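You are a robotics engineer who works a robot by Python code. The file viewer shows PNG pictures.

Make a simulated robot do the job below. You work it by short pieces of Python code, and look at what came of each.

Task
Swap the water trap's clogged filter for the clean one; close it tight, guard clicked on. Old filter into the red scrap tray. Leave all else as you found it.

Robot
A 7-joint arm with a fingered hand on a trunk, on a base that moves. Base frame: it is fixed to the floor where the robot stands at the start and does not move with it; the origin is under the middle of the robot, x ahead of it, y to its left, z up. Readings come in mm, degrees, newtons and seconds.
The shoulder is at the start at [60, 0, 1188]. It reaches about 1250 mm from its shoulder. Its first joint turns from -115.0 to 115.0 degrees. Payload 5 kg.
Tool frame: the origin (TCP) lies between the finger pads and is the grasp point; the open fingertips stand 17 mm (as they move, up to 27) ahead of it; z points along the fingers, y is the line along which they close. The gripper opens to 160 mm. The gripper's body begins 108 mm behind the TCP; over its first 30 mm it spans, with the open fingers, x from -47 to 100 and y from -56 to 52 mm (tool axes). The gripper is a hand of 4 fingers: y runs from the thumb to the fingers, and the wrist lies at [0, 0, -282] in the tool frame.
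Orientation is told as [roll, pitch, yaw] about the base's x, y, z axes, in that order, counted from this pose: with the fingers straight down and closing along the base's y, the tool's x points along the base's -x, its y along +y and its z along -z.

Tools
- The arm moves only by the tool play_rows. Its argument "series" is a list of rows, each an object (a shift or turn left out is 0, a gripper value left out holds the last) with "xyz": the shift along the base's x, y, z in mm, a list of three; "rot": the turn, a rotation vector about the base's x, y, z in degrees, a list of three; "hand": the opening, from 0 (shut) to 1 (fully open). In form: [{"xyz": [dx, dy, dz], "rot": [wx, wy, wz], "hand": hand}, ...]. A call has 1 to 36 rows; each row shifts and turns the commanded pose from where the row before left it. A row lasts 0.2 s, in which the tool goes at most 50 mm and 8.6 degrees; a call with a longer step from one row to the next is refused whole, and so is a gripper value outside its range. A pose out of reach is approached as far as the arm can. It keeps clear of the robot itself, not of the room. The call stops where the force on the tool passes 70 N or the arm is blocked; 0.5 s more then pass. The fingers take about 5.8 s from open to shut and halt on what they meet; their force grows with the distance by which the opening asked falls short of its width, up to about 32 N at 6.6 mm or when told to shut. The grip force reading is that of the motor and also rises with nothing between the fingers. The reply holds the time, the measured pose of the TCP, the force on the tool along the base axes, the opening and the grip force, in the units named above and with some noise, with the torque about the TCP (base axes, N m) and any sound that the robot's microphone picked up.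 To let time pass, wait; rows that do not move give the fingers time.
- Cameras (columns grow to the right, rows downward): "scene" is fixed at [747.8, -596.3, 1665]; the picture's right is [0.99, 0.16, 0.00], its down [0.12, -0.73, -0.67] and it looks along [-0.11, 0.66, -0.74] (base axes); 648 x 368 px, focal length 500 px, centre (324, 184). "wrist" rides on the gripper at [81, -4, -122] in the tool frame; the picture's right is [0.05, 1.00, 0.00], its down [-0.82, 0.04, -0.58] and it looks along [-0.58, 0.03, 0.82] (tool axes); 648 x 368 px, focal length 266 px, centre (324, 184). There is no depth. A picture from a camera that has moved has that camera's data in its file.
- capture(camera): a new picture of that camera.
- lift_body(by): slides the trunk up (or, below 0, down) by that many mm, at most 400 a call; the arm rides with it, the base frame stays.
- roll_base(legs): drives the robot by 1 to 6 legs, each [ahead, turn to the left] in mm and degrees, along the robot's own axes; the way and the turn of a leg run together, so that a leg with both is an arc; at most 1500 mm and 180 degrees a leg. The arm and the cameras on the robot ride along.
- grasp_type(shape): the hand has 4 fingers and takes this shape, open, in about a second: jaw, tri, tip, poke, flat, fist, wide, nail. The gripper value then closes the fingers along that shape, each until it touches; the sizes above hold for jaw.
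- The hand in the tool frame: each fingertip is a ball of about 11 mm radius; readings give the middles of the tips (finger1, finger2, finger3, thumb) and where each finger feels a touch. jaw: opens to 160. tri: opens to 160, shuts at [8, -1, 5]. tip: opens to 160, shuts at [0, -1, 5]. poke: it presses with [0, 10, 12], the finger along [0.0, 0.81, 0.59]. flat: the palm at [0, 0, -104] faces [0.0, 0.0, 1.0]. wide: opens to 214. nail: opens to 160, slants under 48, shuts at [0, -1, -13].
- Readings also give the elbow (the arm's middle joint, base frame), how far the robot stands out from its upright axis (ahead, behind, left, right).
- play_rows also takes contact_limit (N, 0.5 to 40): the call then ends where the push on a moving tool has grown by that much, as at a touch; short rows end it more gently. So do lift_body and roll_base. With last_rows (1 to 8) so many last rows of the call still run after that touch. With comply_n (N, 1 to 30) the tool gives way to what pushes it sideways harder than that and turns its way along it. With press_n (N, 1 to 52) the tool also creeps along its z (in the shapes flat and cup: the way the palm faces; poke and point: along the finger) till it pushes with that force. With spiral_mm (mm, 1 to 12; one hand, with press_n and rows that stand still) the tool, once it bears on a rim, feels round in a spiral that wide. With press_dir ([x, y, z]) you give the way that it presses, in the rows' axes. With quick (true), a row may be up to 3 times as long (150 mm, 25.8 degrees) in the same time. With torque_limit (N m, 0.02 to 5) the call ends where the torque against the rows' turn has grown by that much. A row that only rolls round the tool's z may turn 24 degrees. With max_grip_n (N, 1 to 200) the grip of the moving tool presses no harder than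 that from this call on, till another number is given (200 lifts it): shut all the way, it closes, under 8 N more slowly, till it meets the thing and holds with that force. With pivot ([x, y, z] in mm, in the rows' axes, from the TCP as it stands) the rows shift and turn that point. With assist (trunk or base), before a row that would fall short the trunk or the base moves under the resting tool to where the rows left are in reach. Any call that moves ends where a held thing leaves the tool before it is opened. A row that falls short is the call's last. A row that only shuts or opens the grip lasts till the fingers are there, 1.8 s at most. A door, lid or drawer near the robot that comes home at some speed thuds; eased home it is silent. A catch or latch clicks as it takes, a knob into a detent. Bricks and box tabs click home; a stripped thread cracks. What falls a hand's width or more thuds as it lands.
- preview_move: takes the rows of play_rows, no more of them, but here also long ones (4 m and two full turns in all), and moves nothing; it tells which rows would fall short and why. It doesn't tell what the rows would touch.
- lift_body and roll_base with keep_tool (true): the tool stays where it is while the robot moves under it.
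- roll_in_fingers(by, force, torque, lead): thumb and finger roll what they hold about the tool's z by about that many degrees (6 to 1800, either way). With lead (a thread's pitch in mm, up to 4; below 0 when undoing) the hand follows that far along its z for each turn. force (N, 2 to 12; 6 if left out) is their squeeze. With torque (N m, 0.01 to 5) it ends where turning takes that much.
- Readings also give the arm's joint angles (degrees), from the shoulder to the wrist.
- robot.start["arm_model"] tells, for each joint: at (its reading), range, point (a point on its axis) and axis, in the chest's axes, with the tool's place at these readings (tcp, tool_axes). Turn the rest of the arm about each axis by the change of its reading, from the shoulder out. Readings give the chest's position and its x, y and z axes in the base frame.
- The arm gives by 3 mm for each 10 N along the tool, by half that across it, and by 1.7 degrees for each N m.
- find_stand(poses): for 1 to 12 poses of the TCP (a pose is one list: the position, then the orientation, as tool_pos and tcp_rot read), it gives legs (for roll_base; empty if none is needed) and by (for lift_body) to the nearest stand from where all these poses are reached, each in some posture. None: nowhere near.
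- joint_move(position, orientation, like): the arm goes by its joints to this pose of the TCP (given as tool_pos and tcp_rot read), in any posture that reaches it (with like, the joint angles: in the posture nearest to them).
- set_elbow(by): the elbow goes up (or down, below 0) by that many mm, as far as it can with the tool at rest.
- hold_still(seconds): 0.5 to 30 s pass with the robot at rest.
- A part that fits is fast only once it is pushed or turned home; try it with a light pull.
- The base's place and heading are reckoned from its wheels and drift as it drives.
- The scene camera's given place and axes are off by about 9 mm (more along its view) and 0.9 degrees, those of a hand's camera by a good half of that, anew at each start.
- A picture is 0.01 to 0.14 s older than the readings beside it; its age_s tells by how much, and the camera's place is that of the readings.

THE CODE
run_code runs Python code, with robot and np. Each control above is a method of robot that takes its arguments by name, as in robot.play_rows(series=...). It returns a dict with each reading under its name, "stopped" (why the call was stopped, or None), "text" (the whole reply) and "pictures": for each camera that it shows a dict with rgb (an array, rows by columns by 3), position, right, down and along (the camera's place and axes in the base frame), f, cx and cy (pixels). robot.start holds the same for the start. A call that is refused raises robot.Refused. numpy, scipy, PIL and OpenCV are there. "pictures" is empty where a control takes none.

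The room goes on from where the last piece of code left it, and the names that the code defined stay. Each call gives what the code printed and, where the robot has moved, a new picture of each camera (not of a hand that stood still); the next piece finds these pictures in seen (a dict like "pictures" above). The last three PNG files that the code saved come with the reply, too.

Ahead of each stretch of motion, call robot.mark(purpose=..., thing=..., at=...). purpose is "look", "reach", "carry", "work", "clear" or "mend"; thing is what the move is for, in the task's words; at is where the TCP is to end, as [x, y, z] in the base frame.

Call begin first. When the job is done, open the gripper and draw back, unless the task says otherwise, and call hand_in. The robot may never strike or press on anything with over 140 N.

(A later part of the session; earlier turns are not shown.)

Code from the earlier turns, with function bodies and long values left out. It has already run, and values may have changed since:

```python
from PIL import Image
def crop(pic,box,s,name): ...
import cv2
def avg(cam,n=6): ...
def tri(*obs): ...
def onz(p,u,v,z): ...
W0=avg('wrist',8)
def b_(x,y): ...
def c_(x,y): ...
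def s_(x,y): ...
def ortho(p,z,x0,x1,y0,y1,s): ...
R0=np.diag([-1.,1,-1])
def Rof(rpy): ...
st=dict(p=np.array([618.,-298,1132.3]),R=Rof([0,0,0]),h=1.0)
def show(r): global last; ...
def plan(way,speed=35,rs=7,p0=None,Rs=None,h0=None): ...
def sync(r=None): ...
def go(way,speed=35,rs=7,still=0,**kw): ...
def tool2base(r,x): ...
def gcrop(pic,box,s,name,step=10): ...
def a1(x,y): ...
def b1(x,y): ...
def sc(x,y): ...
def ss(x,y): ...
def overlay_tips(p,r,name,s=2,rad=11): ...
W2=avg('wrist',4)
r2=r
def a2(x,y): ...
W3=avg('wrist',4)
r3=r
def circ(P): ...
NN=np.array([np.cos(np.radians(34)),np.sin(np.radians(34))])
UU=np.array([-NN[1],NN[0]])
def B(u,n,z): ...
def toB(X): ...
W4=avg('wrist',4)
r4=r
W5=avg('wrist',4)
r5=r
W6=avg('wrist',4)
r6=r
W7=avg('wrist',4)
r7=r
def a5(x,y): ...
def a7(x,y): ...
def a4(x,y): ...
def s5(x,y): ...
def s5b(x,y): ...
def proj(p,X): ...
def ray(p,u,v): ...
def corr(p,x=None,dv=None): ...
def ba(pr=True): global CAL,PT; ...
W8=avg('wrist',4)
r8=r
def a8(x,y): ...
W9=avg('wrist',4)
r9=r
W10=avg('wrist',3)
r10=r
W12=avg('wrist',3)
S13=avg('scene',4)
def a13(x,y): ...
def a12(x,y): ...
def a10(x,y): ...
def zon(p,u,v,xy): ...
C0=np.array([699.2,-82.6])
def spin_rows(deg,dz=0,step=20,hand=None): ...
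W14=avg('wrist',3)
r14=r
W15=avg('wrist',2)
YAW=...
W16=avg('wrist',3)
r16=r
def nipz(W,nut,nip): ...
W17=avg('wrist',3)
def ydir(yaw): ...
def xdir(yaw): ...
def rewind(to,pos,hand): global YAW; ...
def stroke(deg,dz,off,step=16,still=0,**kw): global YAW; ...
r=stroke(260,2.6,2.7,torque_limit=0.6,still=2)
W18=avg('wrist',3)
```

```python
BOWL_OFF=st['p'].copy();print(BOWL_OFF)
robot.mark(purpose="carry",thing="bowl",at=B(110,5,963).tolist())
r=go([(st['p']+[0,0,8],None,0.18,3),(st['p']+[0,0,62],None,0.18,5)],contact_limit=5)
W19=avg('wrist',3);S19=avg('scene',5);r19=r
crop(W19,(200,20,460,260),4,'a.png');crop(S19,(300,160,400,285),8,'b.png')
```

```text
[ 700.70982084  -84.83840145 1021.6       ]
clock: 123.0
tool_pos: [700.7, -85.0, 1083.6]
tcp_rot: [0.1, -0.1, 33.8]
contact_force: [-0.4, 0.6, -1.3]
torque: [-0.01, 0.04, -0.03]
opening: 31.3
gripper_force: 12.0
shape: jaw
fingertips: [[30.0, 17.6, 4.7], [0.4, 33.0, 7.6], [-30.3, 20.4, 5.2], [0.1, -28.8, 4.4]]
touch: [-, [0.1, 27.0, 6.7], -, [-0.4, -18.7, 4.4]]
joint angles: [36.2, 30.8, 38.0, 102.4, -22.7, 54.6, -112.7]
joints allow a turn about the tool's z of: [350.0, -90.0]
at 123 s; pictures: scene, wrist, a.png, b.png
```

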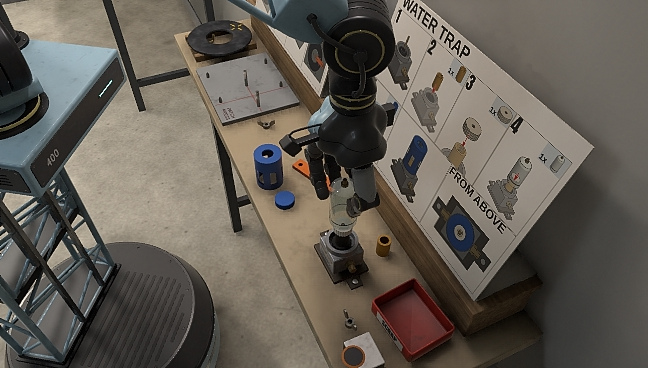

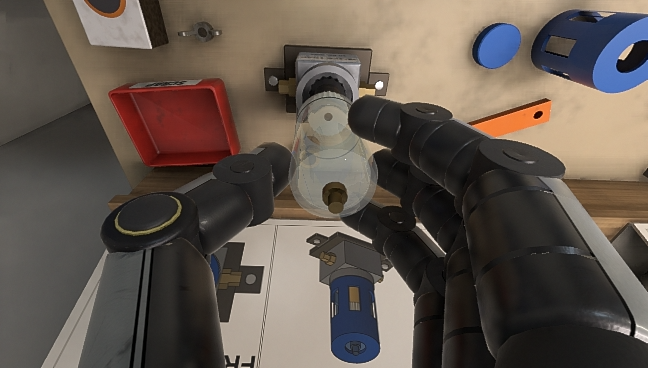

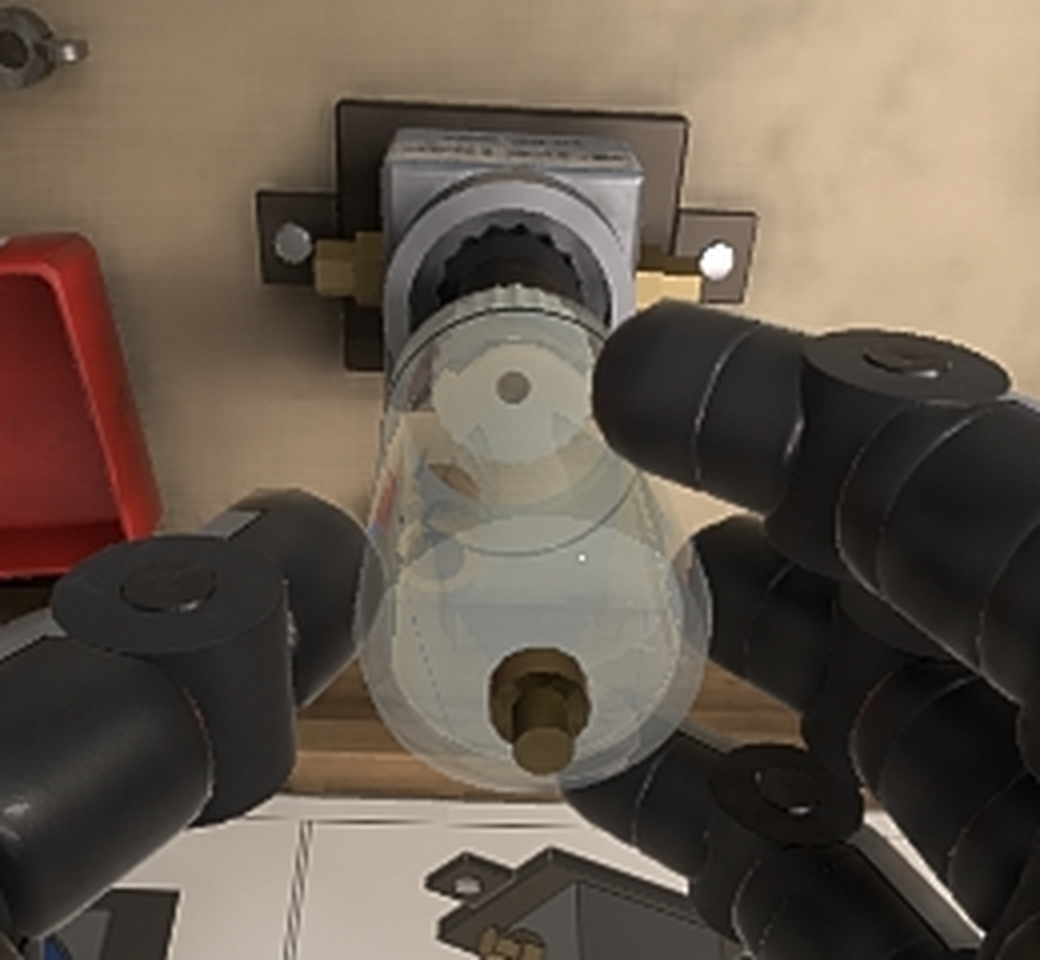

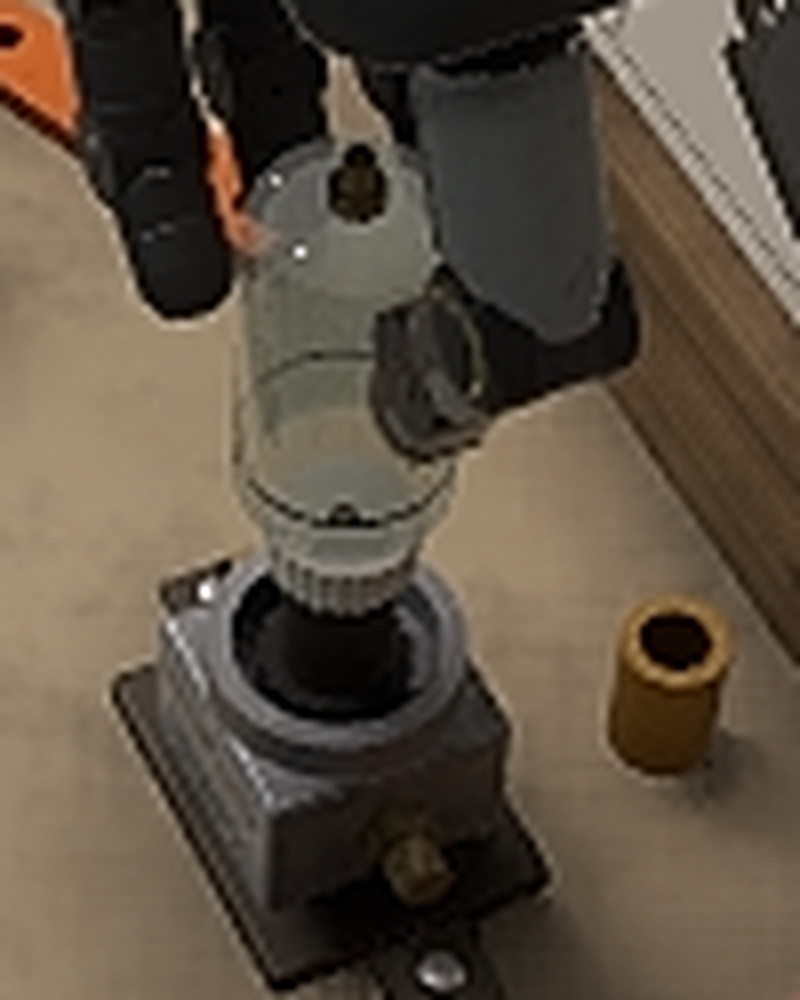

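```python
ZT=903
def orthoB(p,z,u0,u1,n0,n1,s):
    us=np.arange(u1,u0,-1/s);ns=np.arange(n1,n0,-1/s)
    N,U=np.meshgrid(ns,us,indexing='ij')
    XY=C0+U[...,None]*UU+N[...,None]*NN
    uv=proj(p,np.concatenate([XY,np.full_like(N,z)[...,None]],-1)).astype(np.float32)-0.5
    im=cv2.remap(p['rgb'],uv[...,0],uv[...,1],cv2.INTER_CUBIC).copy()
    for u in range(int(np.ceil(u0/25)*25),u1,25):
        for n in range(int(np.ceil(n0/25)*25),n1,25):
            c=(int((u1-u)*s),int((n1-n)*s));cv2.circle(im,c,1,(0,255,0),-1)
            if u%100==0 and n%50==0: cv2.putText(im,f'{u},{n}',c,0,0.4,(0,255,0))
    return im
Image.fromarray(np.concatenate([orthoB(corr(W7),ZT,-100,450,-120,140,2.2),orthoB(corr(S19),ZT,-100,450,-120,140,2.2)])).save('a.png')
Image.fromarray(orthoB(corr(W14),ZT,-80,400,-120,140,2.8)).save('b.png')
```

```text
at 123 s; pictures: a.png, b.png
```

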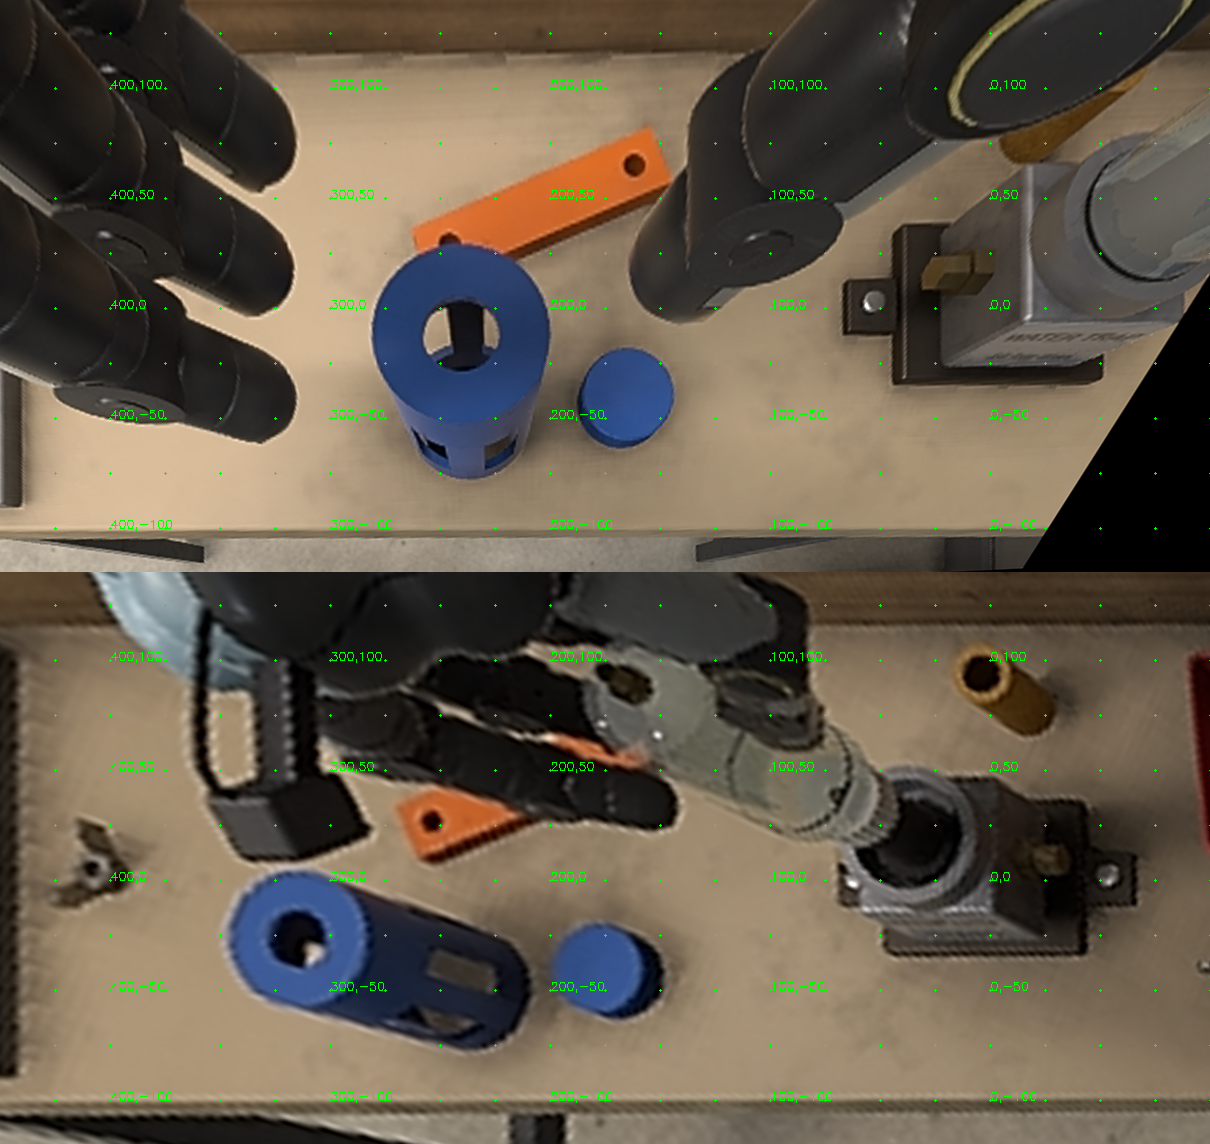

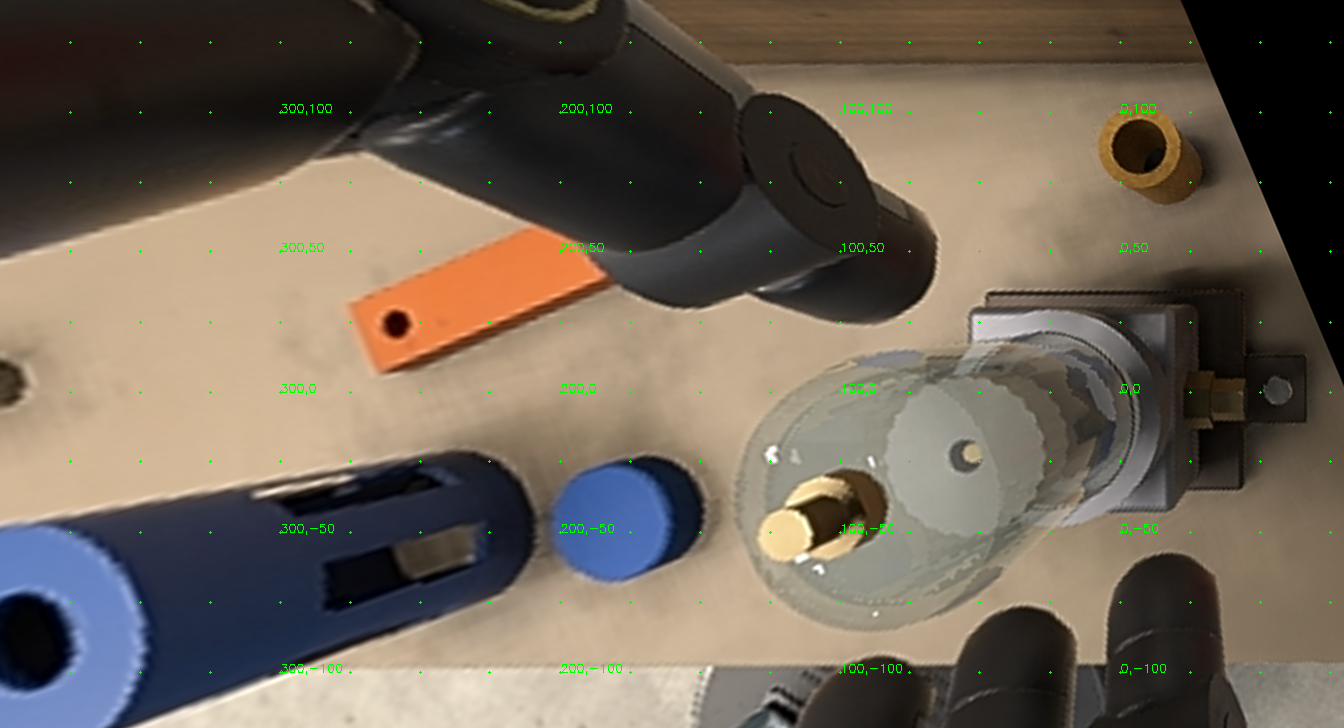

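```python
robot.mark(purpose="carry",thing="bowl",at=B(322,10,963).tolist())
r=go([(B(70,5,1088),None,0.18),(B(250,10,1060),None,0.18),(B(312,10,1022),None,0.18),(B(322,10,984),None,0.18,20)],speed=32)
r=go([(B(322,10,950),None,0.18)],speed=2.5,contact_limit=2.5)
W20=avg('wrist',3);S20=avg('scene',5);r20=r
crop(W20,(200,20,460,260),4,'a.png');crop(S20,(310,195,400,295),11,'b.png');crop(S20,(230,90,330,200),8,'c.png')
```

```text
clock: 126.2
tool_pos: [526.2, 188.7, 984.4]
tcp_rot: [0.0, 0.0, 33.8]
contact_force: [0.0, -0.6, -0.1]
torque: [0.01, 0.0, 0.0]
opening: 31.7
gripper_force: 12.4
shape: jaw
fingertips: [[30.0, 17.6, 4.7], [0.4, 33.0, 7.6], [-30.3, 20.4, 5.2], [0.1, -28.8, 4.4]]
touch: [-, [0.2, 25.9, 7.3], -, [0.3, -18.9, 2.8]]
joint angles: [9.8, 26.0, 37.2, 126.8, -27.5, 35.1, -76.3]
joints allow a turn about the tool's z of: [330.0, -130.0]
clock: 128.7
tool_pos: [526.4, 188.4, 966.3]
tcp_rot: [0.1, -0.1, 33.8]
contact_force: [0.2, -0.7, -0.2]
torque: [0.01, 0.02, 0.02]
opening: 32.0
gripper_force: 13.8
shape: jaw
fingertips: [[30.0, 17.6, 4.7], [-0.3, 32.8, 6.8], [-30.3, 20.4, 5.2], [0.1, -28.8, 4.4]]
touch: [-, [0.2, 25.3, 6.7], -, [0.3, -19.7, 3.7]]
joint angles: [8.2, 27.7, 35.4, 127.1, -29.5, 33.2, -74.6]
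joints allow a turn about the tool's z of: [330.0, -130.0]
stopped in row 10: the force on the tool changed by as much as was asked; the commanded pose now lies on the row's line, as far along as the tool got
at 129 s; pictures: scene, wrist, a.png, b.png, c.png
```

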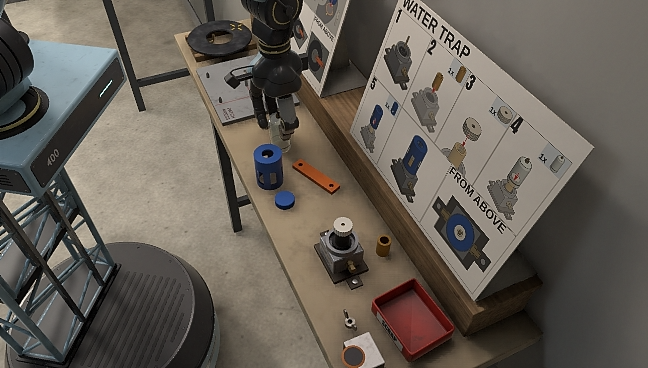

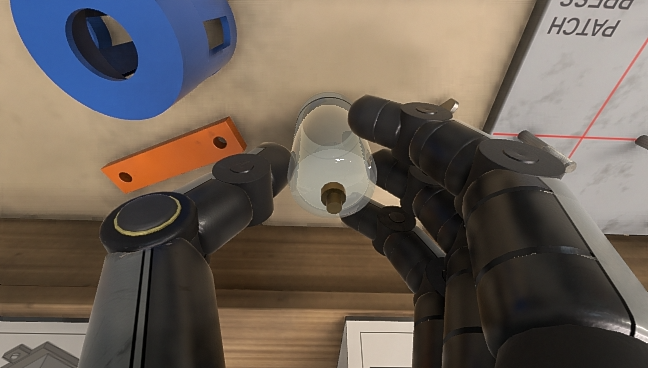

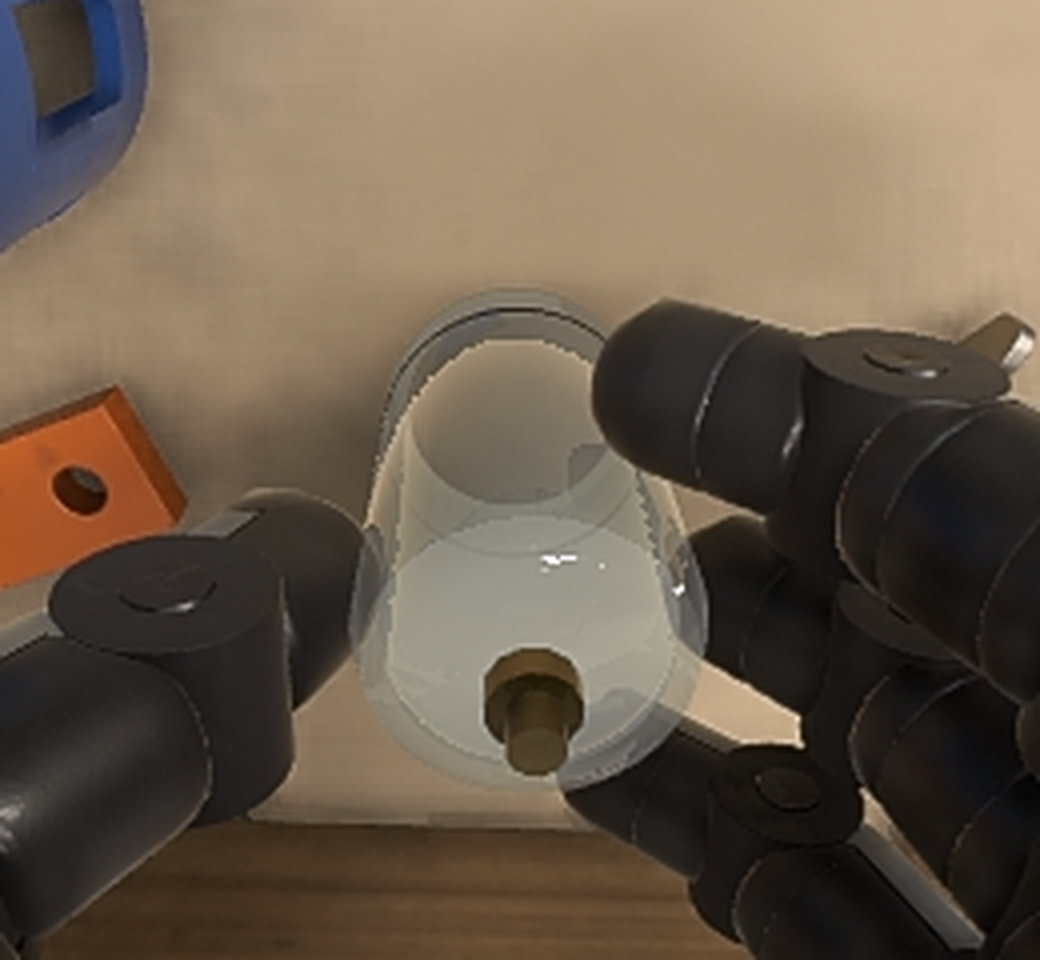

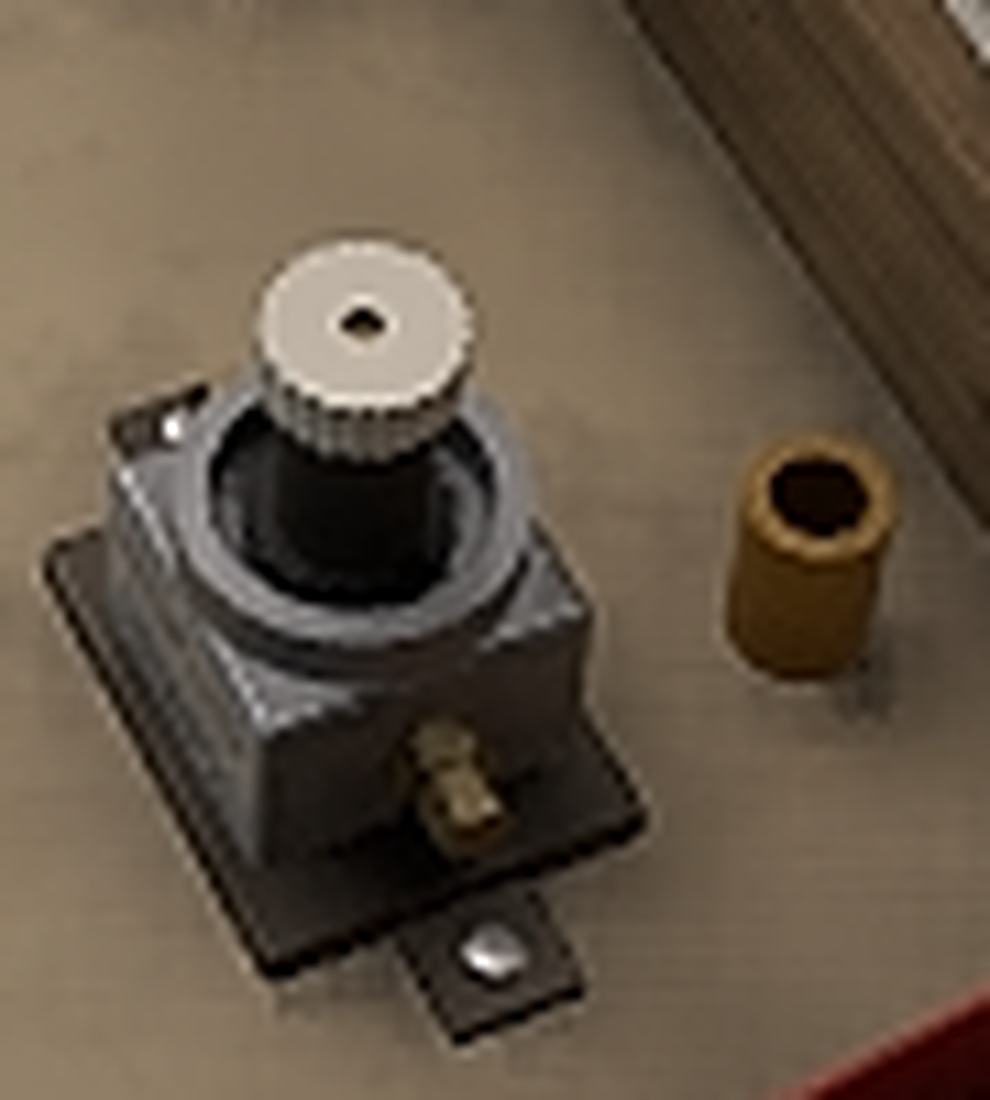

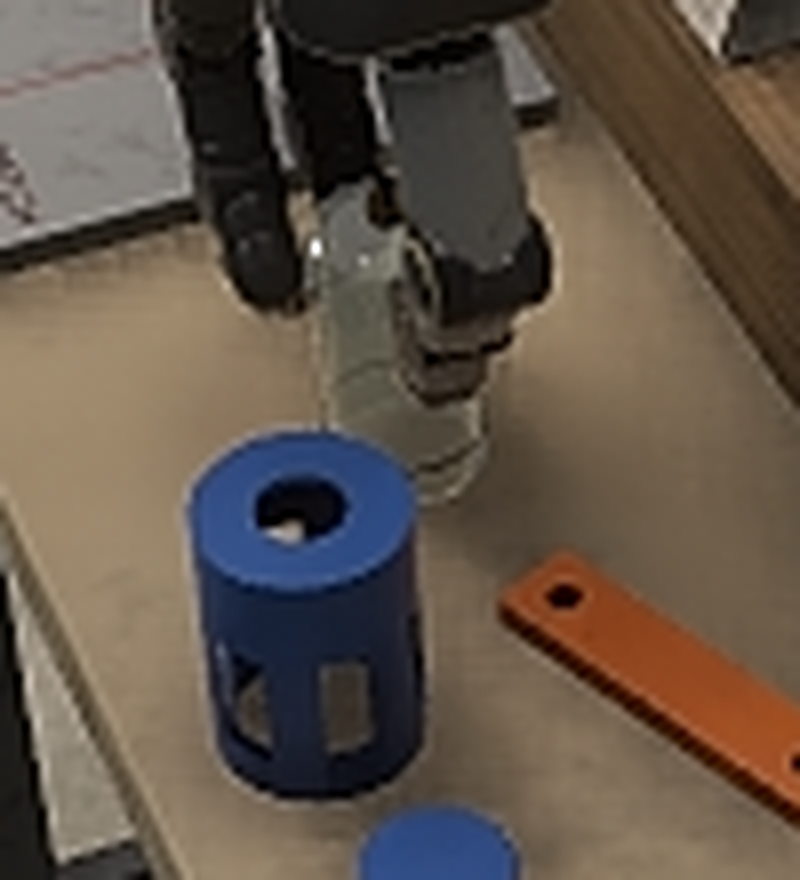

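```python
BP=B(322,10,966.0)
st.update(p=BP.copy(),R=Rof([0,0,34]));YAW=34
robot.mark(purpose="clear",thing="bowl",at=B(322,10,1035).tolist())
r=robot.play_rows(series=[dict(hand=0.38)]);show(r);st['h']=0.38
W21=avg('wrist',3);r21=r
r=go([(B(322,10,1035),None,0.38)],speed=28)
W22=avg('wrist',3);r22=r
def overlay_tips(p,r,s=2,rads=(9,9,9,10.8)):
    im=cv2.resize(p['rgb'],None,fx=s,fy=s,interpolation=cv2.INTER_CUBIC);q=corr(p)
    im=(255*(im/255.)**0.6).astype(np.uint8)
    for t,rad in zip(r['fingertips'],rads):
        c=tool2base(r,t);d=c-q['position'];d/=np.linalg.norm(d);a=np.cross(d,[0,0,1.]);a/=np.linalg.norm(a);b=np.cross(d,a)
        for th in np.linspace(0,6.28,40):
            uv=proj(q,c+rad*(a*np.cos(th)+b*np.sin(th)))*s;cv2.circle(im,(int(uv[0]),int(uv[1])),1,(0,255,0),-1)
    return im
r13=dict(tool_pos=[699.6,-82.2,1016.8],tcp_rot=[1.4,0.1,102.3],fingertips=[[29.6, 120.7, -12.5], [-0.3, 48.5, 6.0], [-30.1, 124.8, -15.9], [-0.1, -52.3, 3.5]])
Image.fromarray(overlay_tips(W14,r14,5)[400:1250,900:2300]).save('a.png')
Image.fromarray(overlay_tips(S13,r13,8)[1400:2000,2000:3300]).save('b.png')
crop(W21,(200,20,460,260),4,'c.png')
```

```text
clock: 130.3
tool_pos: [526.4, 188.5, 966.2]
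tcp_rot: [0.1, -0.1, 33.8]
contact_force: [0.3, 1.2, 0.2]
mean force: [0.05, -0.19, 0.01]
torque: [0.01, 0.0, -0.02]
opening: 60.6
gripper_force: 0.0
shape: jaw
fingertips: [[30.0, 40.3, 6.2], [-0.1, 41.2, 6.7], [-30.1, 40.1, 5.7], [-0.1, -42.5, 4.2]]
joint angles: [8.2, 27.7, 35.4, 127.1, -29.5, 33.2, -74.6]
joints allow a turn about the tool's z of: [330.0, -130.0]
clock: 131.6
tool_pos: [527.4, 190.0, 1036.1]
tcp_rot: [-0.1, -0.2, 34.0]
contact_force: [0.6, -0.4, 0.3]
torque: [0.02, 0.02, -0.02]
opening: 60.3
gripper_force: 0.0
shape: jaw
fingertips: [[30.0, 40.3, 6.2], [-0.7, 41.1, 6.9], [-30.1, 40.1, 5.7], [-0.1, -42.5, 4.2]]
joint angles: [13.8, 21.2, 41.6, 125.3, -21.8, 40.5, -81.3]
joints allow a turn about the tool's z of: [330.0, -130.0]
at 132 s; pictures: scene, wrist, a.png, b.png, c.png
```

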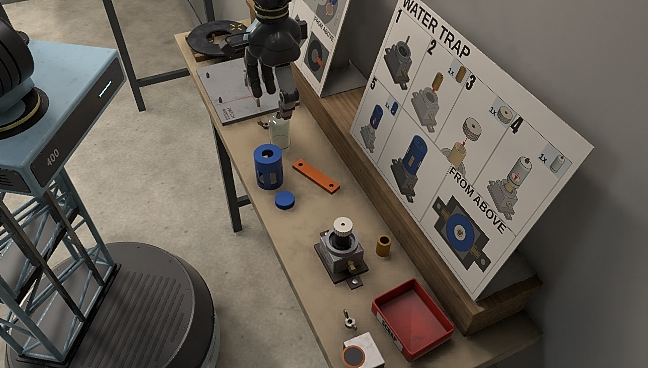

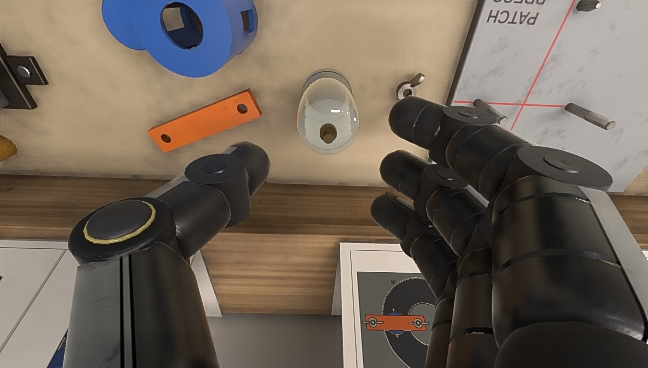

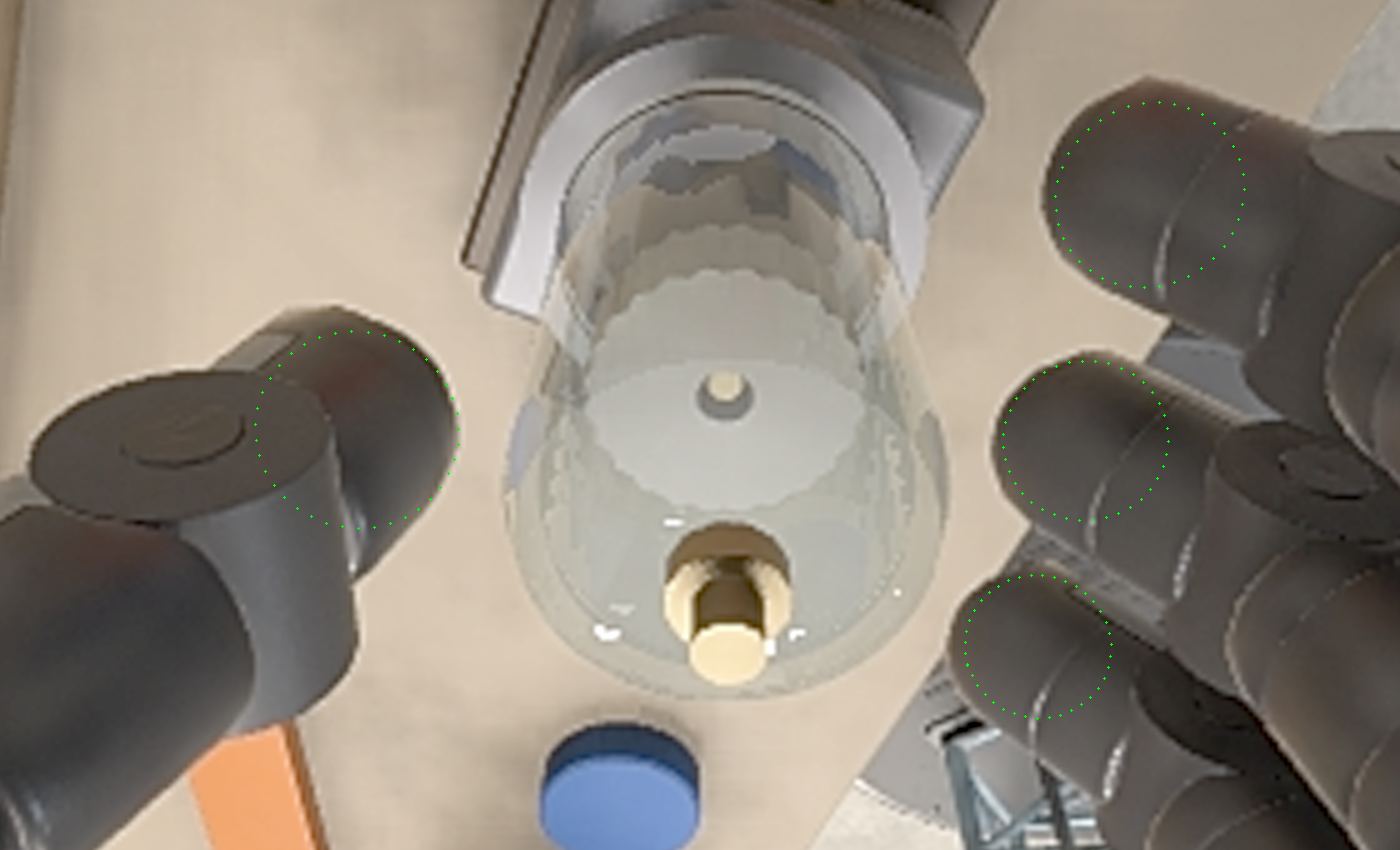

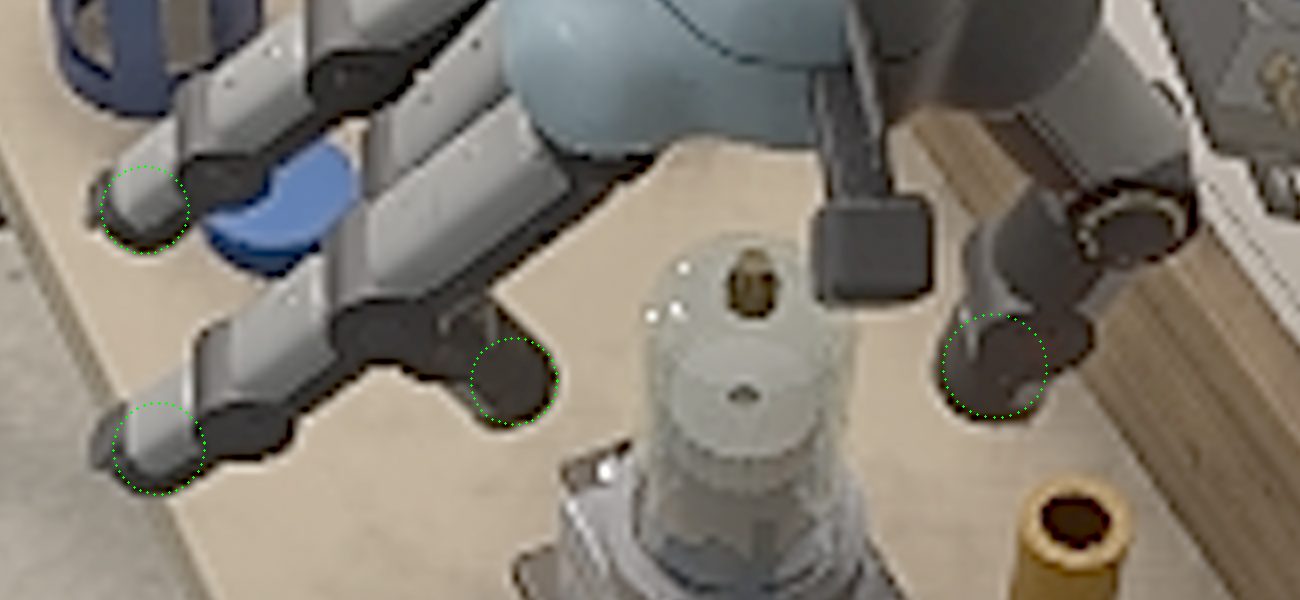

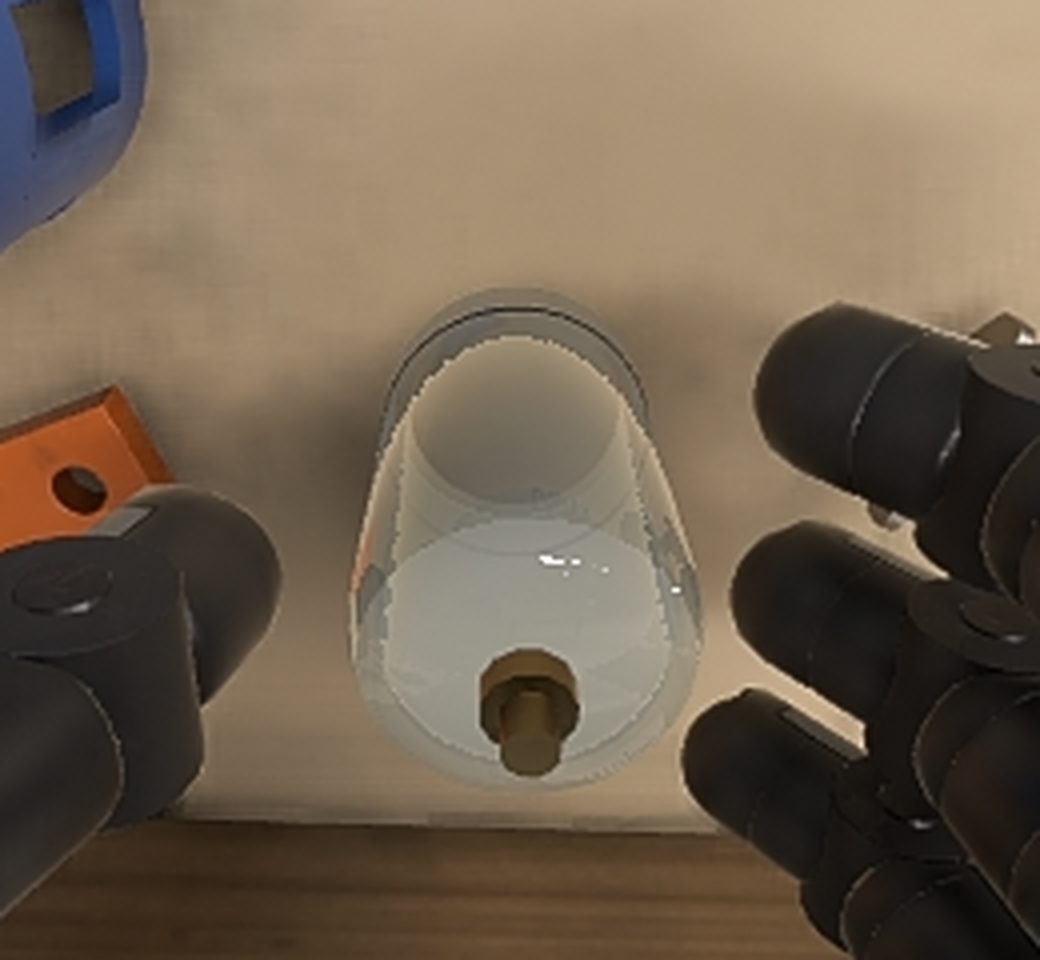

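```python
NP=B(0,0,1005)-2.0*ydir(-226)
robot.mark(purpose="reach",thing="filter's nut",at=NP.tolist())
def gospin(way,to,hand,speed=25,**kw):
    global YAW
    rows,(p,R,h)=plan([(w[0],None,hand)+tuple(w[1:]) for w in way],speed)
    w=np.ones(len(rows));w[0]=w[-1]=.5;w/=w.sum()
    for q,a in zip(rows,w):q['rot']=[0,0,float((to-YAW)*a)]
    r=robot.play_rows(series=rows,**kw);show(r)
    assert not r['stopped']
    YAW=to;st.update(p=p,R=Rof([0,0,to]),h=h);return r
r=gospin([(B(200,0,1055),),(B(25,0,1055),),(NP+[0,0,35],12),(NP,10)],-226,0.29,speed=28)
W23=avg('wrist',3);S23=avg('scene',3);r23=r
crop(W23,(200,60,460,300),4,'a.png')
```

```text
Traceback (most recent call last):
  File "code32", line 12, in <module>
    r=gospin([(B(200,0,1055),),(B(25,0,1055),),(NP+[0,0,35],12),(NP,10)],-226,0.29,speed=28)
  File "code32", line 9, in gospin
    r=robot.play_rows(series=rows,**kw);show(r)
Refused: row 2 steps farther than a row can; nothing moved
at 132 s; pictures: scene, wrist
```

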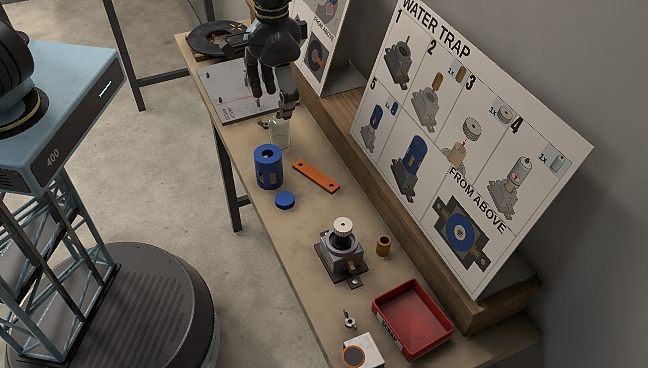

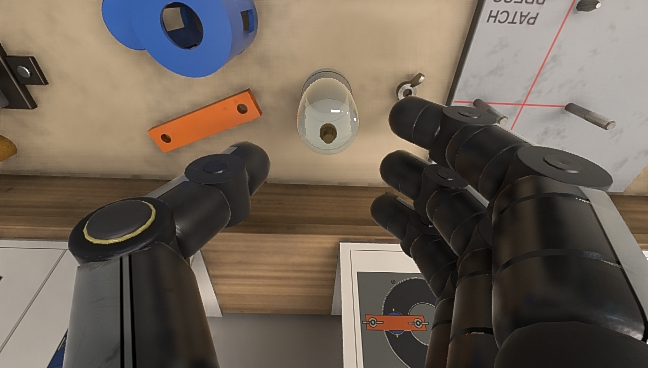

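```python
r=gospin([(B(200,0,1055),),(B(25,0,1055),),(NP+[0,0,35],9),(NP,7)],-226,0.29,speed=13)
W23=avg('wrist',3);S23=avg('scene',3);r23=r
crop(W23,(200,60,460,300),4,'a.png')
```

```text
clock: 138.7
tool_pos: [698.1, -82.8, 1004.9]
tcp_rot: [0.2, 0.0, 134.0]
contact_force: [0.3, -0.3, 0.0]
torque: [0.03, 0.02, 0.0]
opening: 45.3
gripper_force: 0.1
shape: jaw
fingertips: [[29.4, 33.2, 7.1], [-0.2, 33.5, 6.1], [-29.8, 33.9, 7.1], [-0.1, -34.6, 3.6]]
joint angles: [-8.4, 32.9, -20.5, 105.2, 15.5, 44.9, 115.8]
joints allow a turn about the tool's z of: [90.0, -350.0]
at 139 s; pictures: scene, wrist, a.png
```

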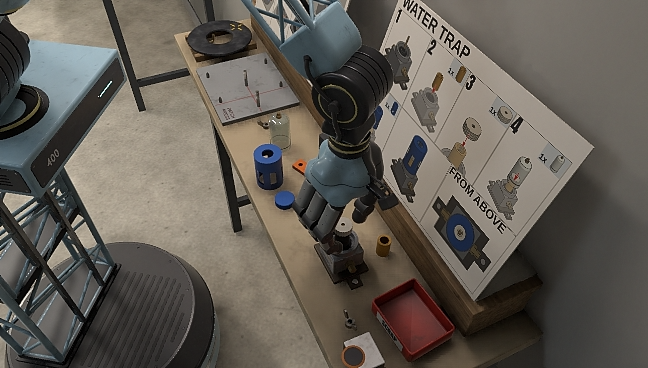

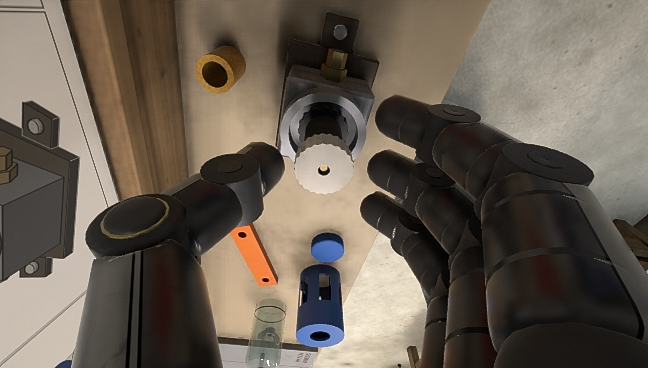

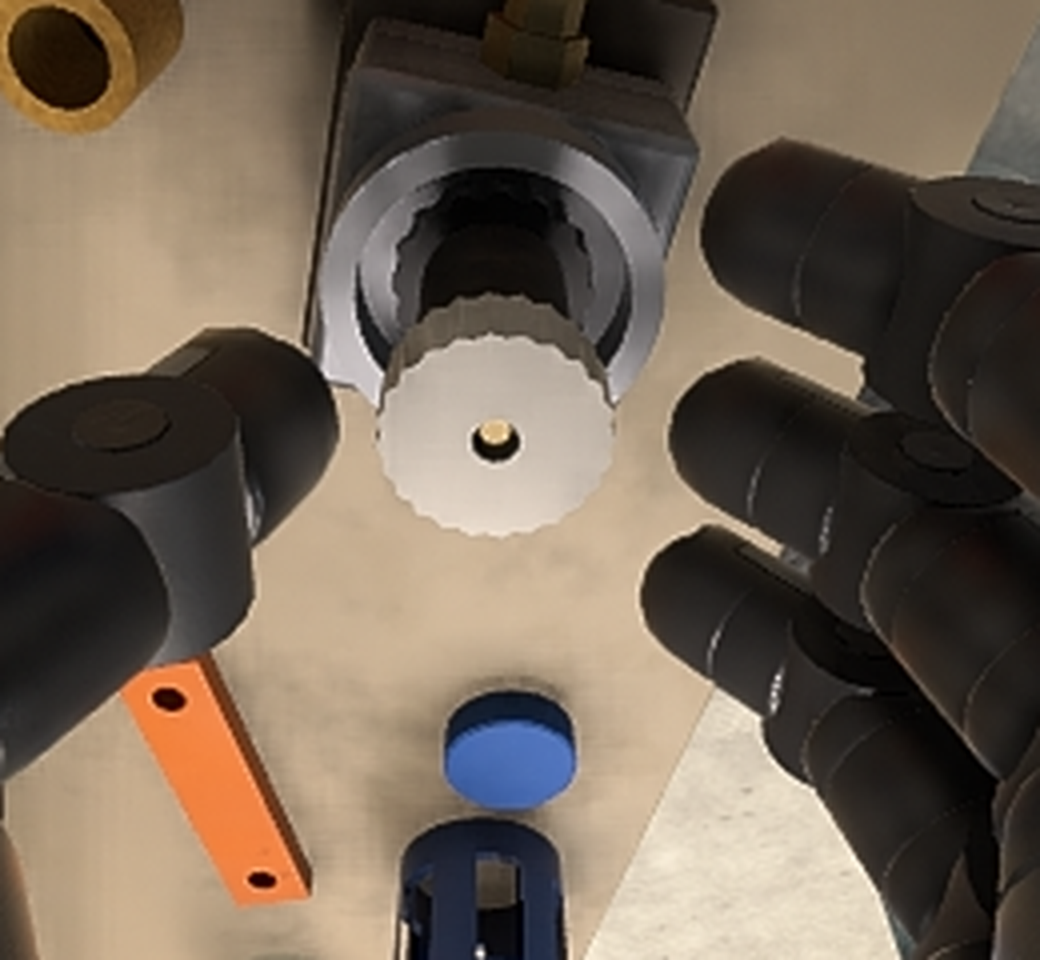

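```python
pairs=[(W0,robot.start),(W2,r2),(W3,r3),(W4,r4),(W5,r5),(W6,r6),(W7,r7),(W8,r8),(W9,r9),(W10,r10),(W14,r14),(W16,r16),(W19,r19),(W20,r20),(W21,r21),(W22,r22),(W23,r23)]
ps=[];Ms=[]
for W,rr in pairs:
    T=Rof(rr['tcp_rot']).as_matrix()@R0
    ps.append(T.T@(W['position']-rr['tool_pos']));Ms.append(T.T@np.stack([W['right'],W['down'],W['along']],1))
print(np.mean(ps,0),np.std(ps,0));M=np.mean(Ms,0)
WT=dict(W0);WT['position']=np.mean(ps,0);WT['right'],WT['down'],WT['along']=M.T
def intool(u,v,z):return onz(corr(WT),u,v,z)
def cc(x,y,y0=60):return 200+x/4,y0+y/4
print('nut in tool',intool(*cc(496,441),-0.1),'width',intool(*cc(375,435),0),intool(*cc(616,440),0))
print('W14',intool(*cc(500,397),12.5),'W15',intool(*cc(517,399),12),'W10',intool(*cc(507,423),10),'W9',intool(*cc(510,417),10),'W18',intool(*cc(522,394),16.6))
print(robot.preview_move(series=[dict()])['text'],[tool2base(r,t).round(1) for t in r['fingertips']])
```

```text
[  80.72981692   -3.61078759 -122.00394076] [0.74972088 0.80907756 0.72843929]
nut in tool [ 0.9 -0.6 -0.1] width [  1.  -16.9   0. ] [ 1.7 15.6  0. ]
W14 [ 0.4  0.  12.5] W15 [ 0.4  2.5 12. ] W10 [-2.5  1.2 10. ] W9 [-1.4  1.6 10. ] W18 [-1.4  3.5 16.6]
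every row is in reach
fingertips at the last pose, as now bent (base frame): [[697.0, -126.0, 998.0], [676.0, -105.0, 999.0], [655.0, -84.0, 998.0], [725.0, -57.0, 1001.0]] [array([ 694.6, -127. ,  997.9]), array([ 673.8, -105.9,  998.9]), array([653. , -84.9, 997.9]), array([ 722.9,  -58.7, 1001.2])]
at 139 s; pictures: scene, wrist
```

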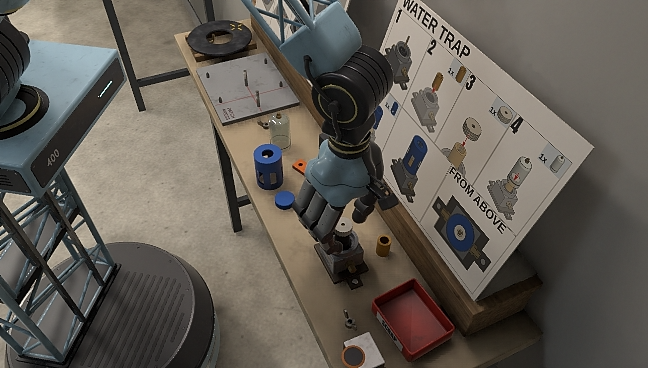

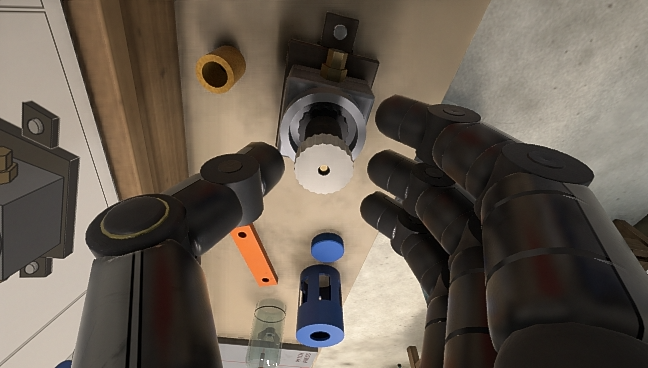

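```python
robot.mark(purpose="work",thing="filter's nut",at=B(0,0,1006).tolist())
r=robot.play_rows(series=[dict(hand=0)],max_grip_n=18);show(r);st['h']=0
W24=avg('wrist',2)
r=stroke(20,0.06,2.0,step=2,torque_limit=0.15)
W25=avg('wrist',2)
crop(W24,(200,60,460,300),4,'a.png');crop(W25,(200,60,460,300),4,'b.png')
```

```text
clock: 141.5
tool_pos: [700.3, -80.4, 1003.5]
tcp_rot: [0.2, -0.1, 134.2]
contact_force: [3.6, 3.6, -0.5]
mean force: [0.85, 0.82, 0.02]
torque: [-0.03, 0.04, -0.06]
opening: 14.7
gripper_force: 18.1
shape: jaw
fingertips: [[29.9, -1.5, 2.0], [0.4, 25.6, 6.4], [-30.2, -3.1, 3.3], [-0.1, -24.5, 2.6]]
touch: [-, [0.9, 17.5, 5.3], -, [-1.4, -15.4, 2.4]]
joint angles: [-8.5, 33.0, -20.5, 105.2, 15.5, 44.8, 115.8]
joints allow a turn about the tool's z of: [90.0, -350.0]
clock: 144.1
tool_pos: [700.3, -79.9, 1004.0]
tcp_rot: [0.4, -0.2, 153.8]
contact_force: [0.1, 4.0, -2.8]
torque: [-0.07, 0.06, -0.04]
opening: 13.9
gripper_force: 18.3
shape: jaw
fingertips: [[29.7, -1.3, 2.1], [-0.2, 25.2, 6.8], [-30.2, -3.1, 3.3], [-0.1, -24.5, 2.6]]
touch: [-, [0.6, 16.8, 5.6], -, [-2.0, -13.7, 3.3]]
joint angles: [-5.3, 32.4, -16.0, 105.0, 11.7, 44.5, 99.4]
joints allow a turn about the tool's z of: [110.0, -330.0]
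at 144 s; pictures: scene, wrist, a.png, b.png
```

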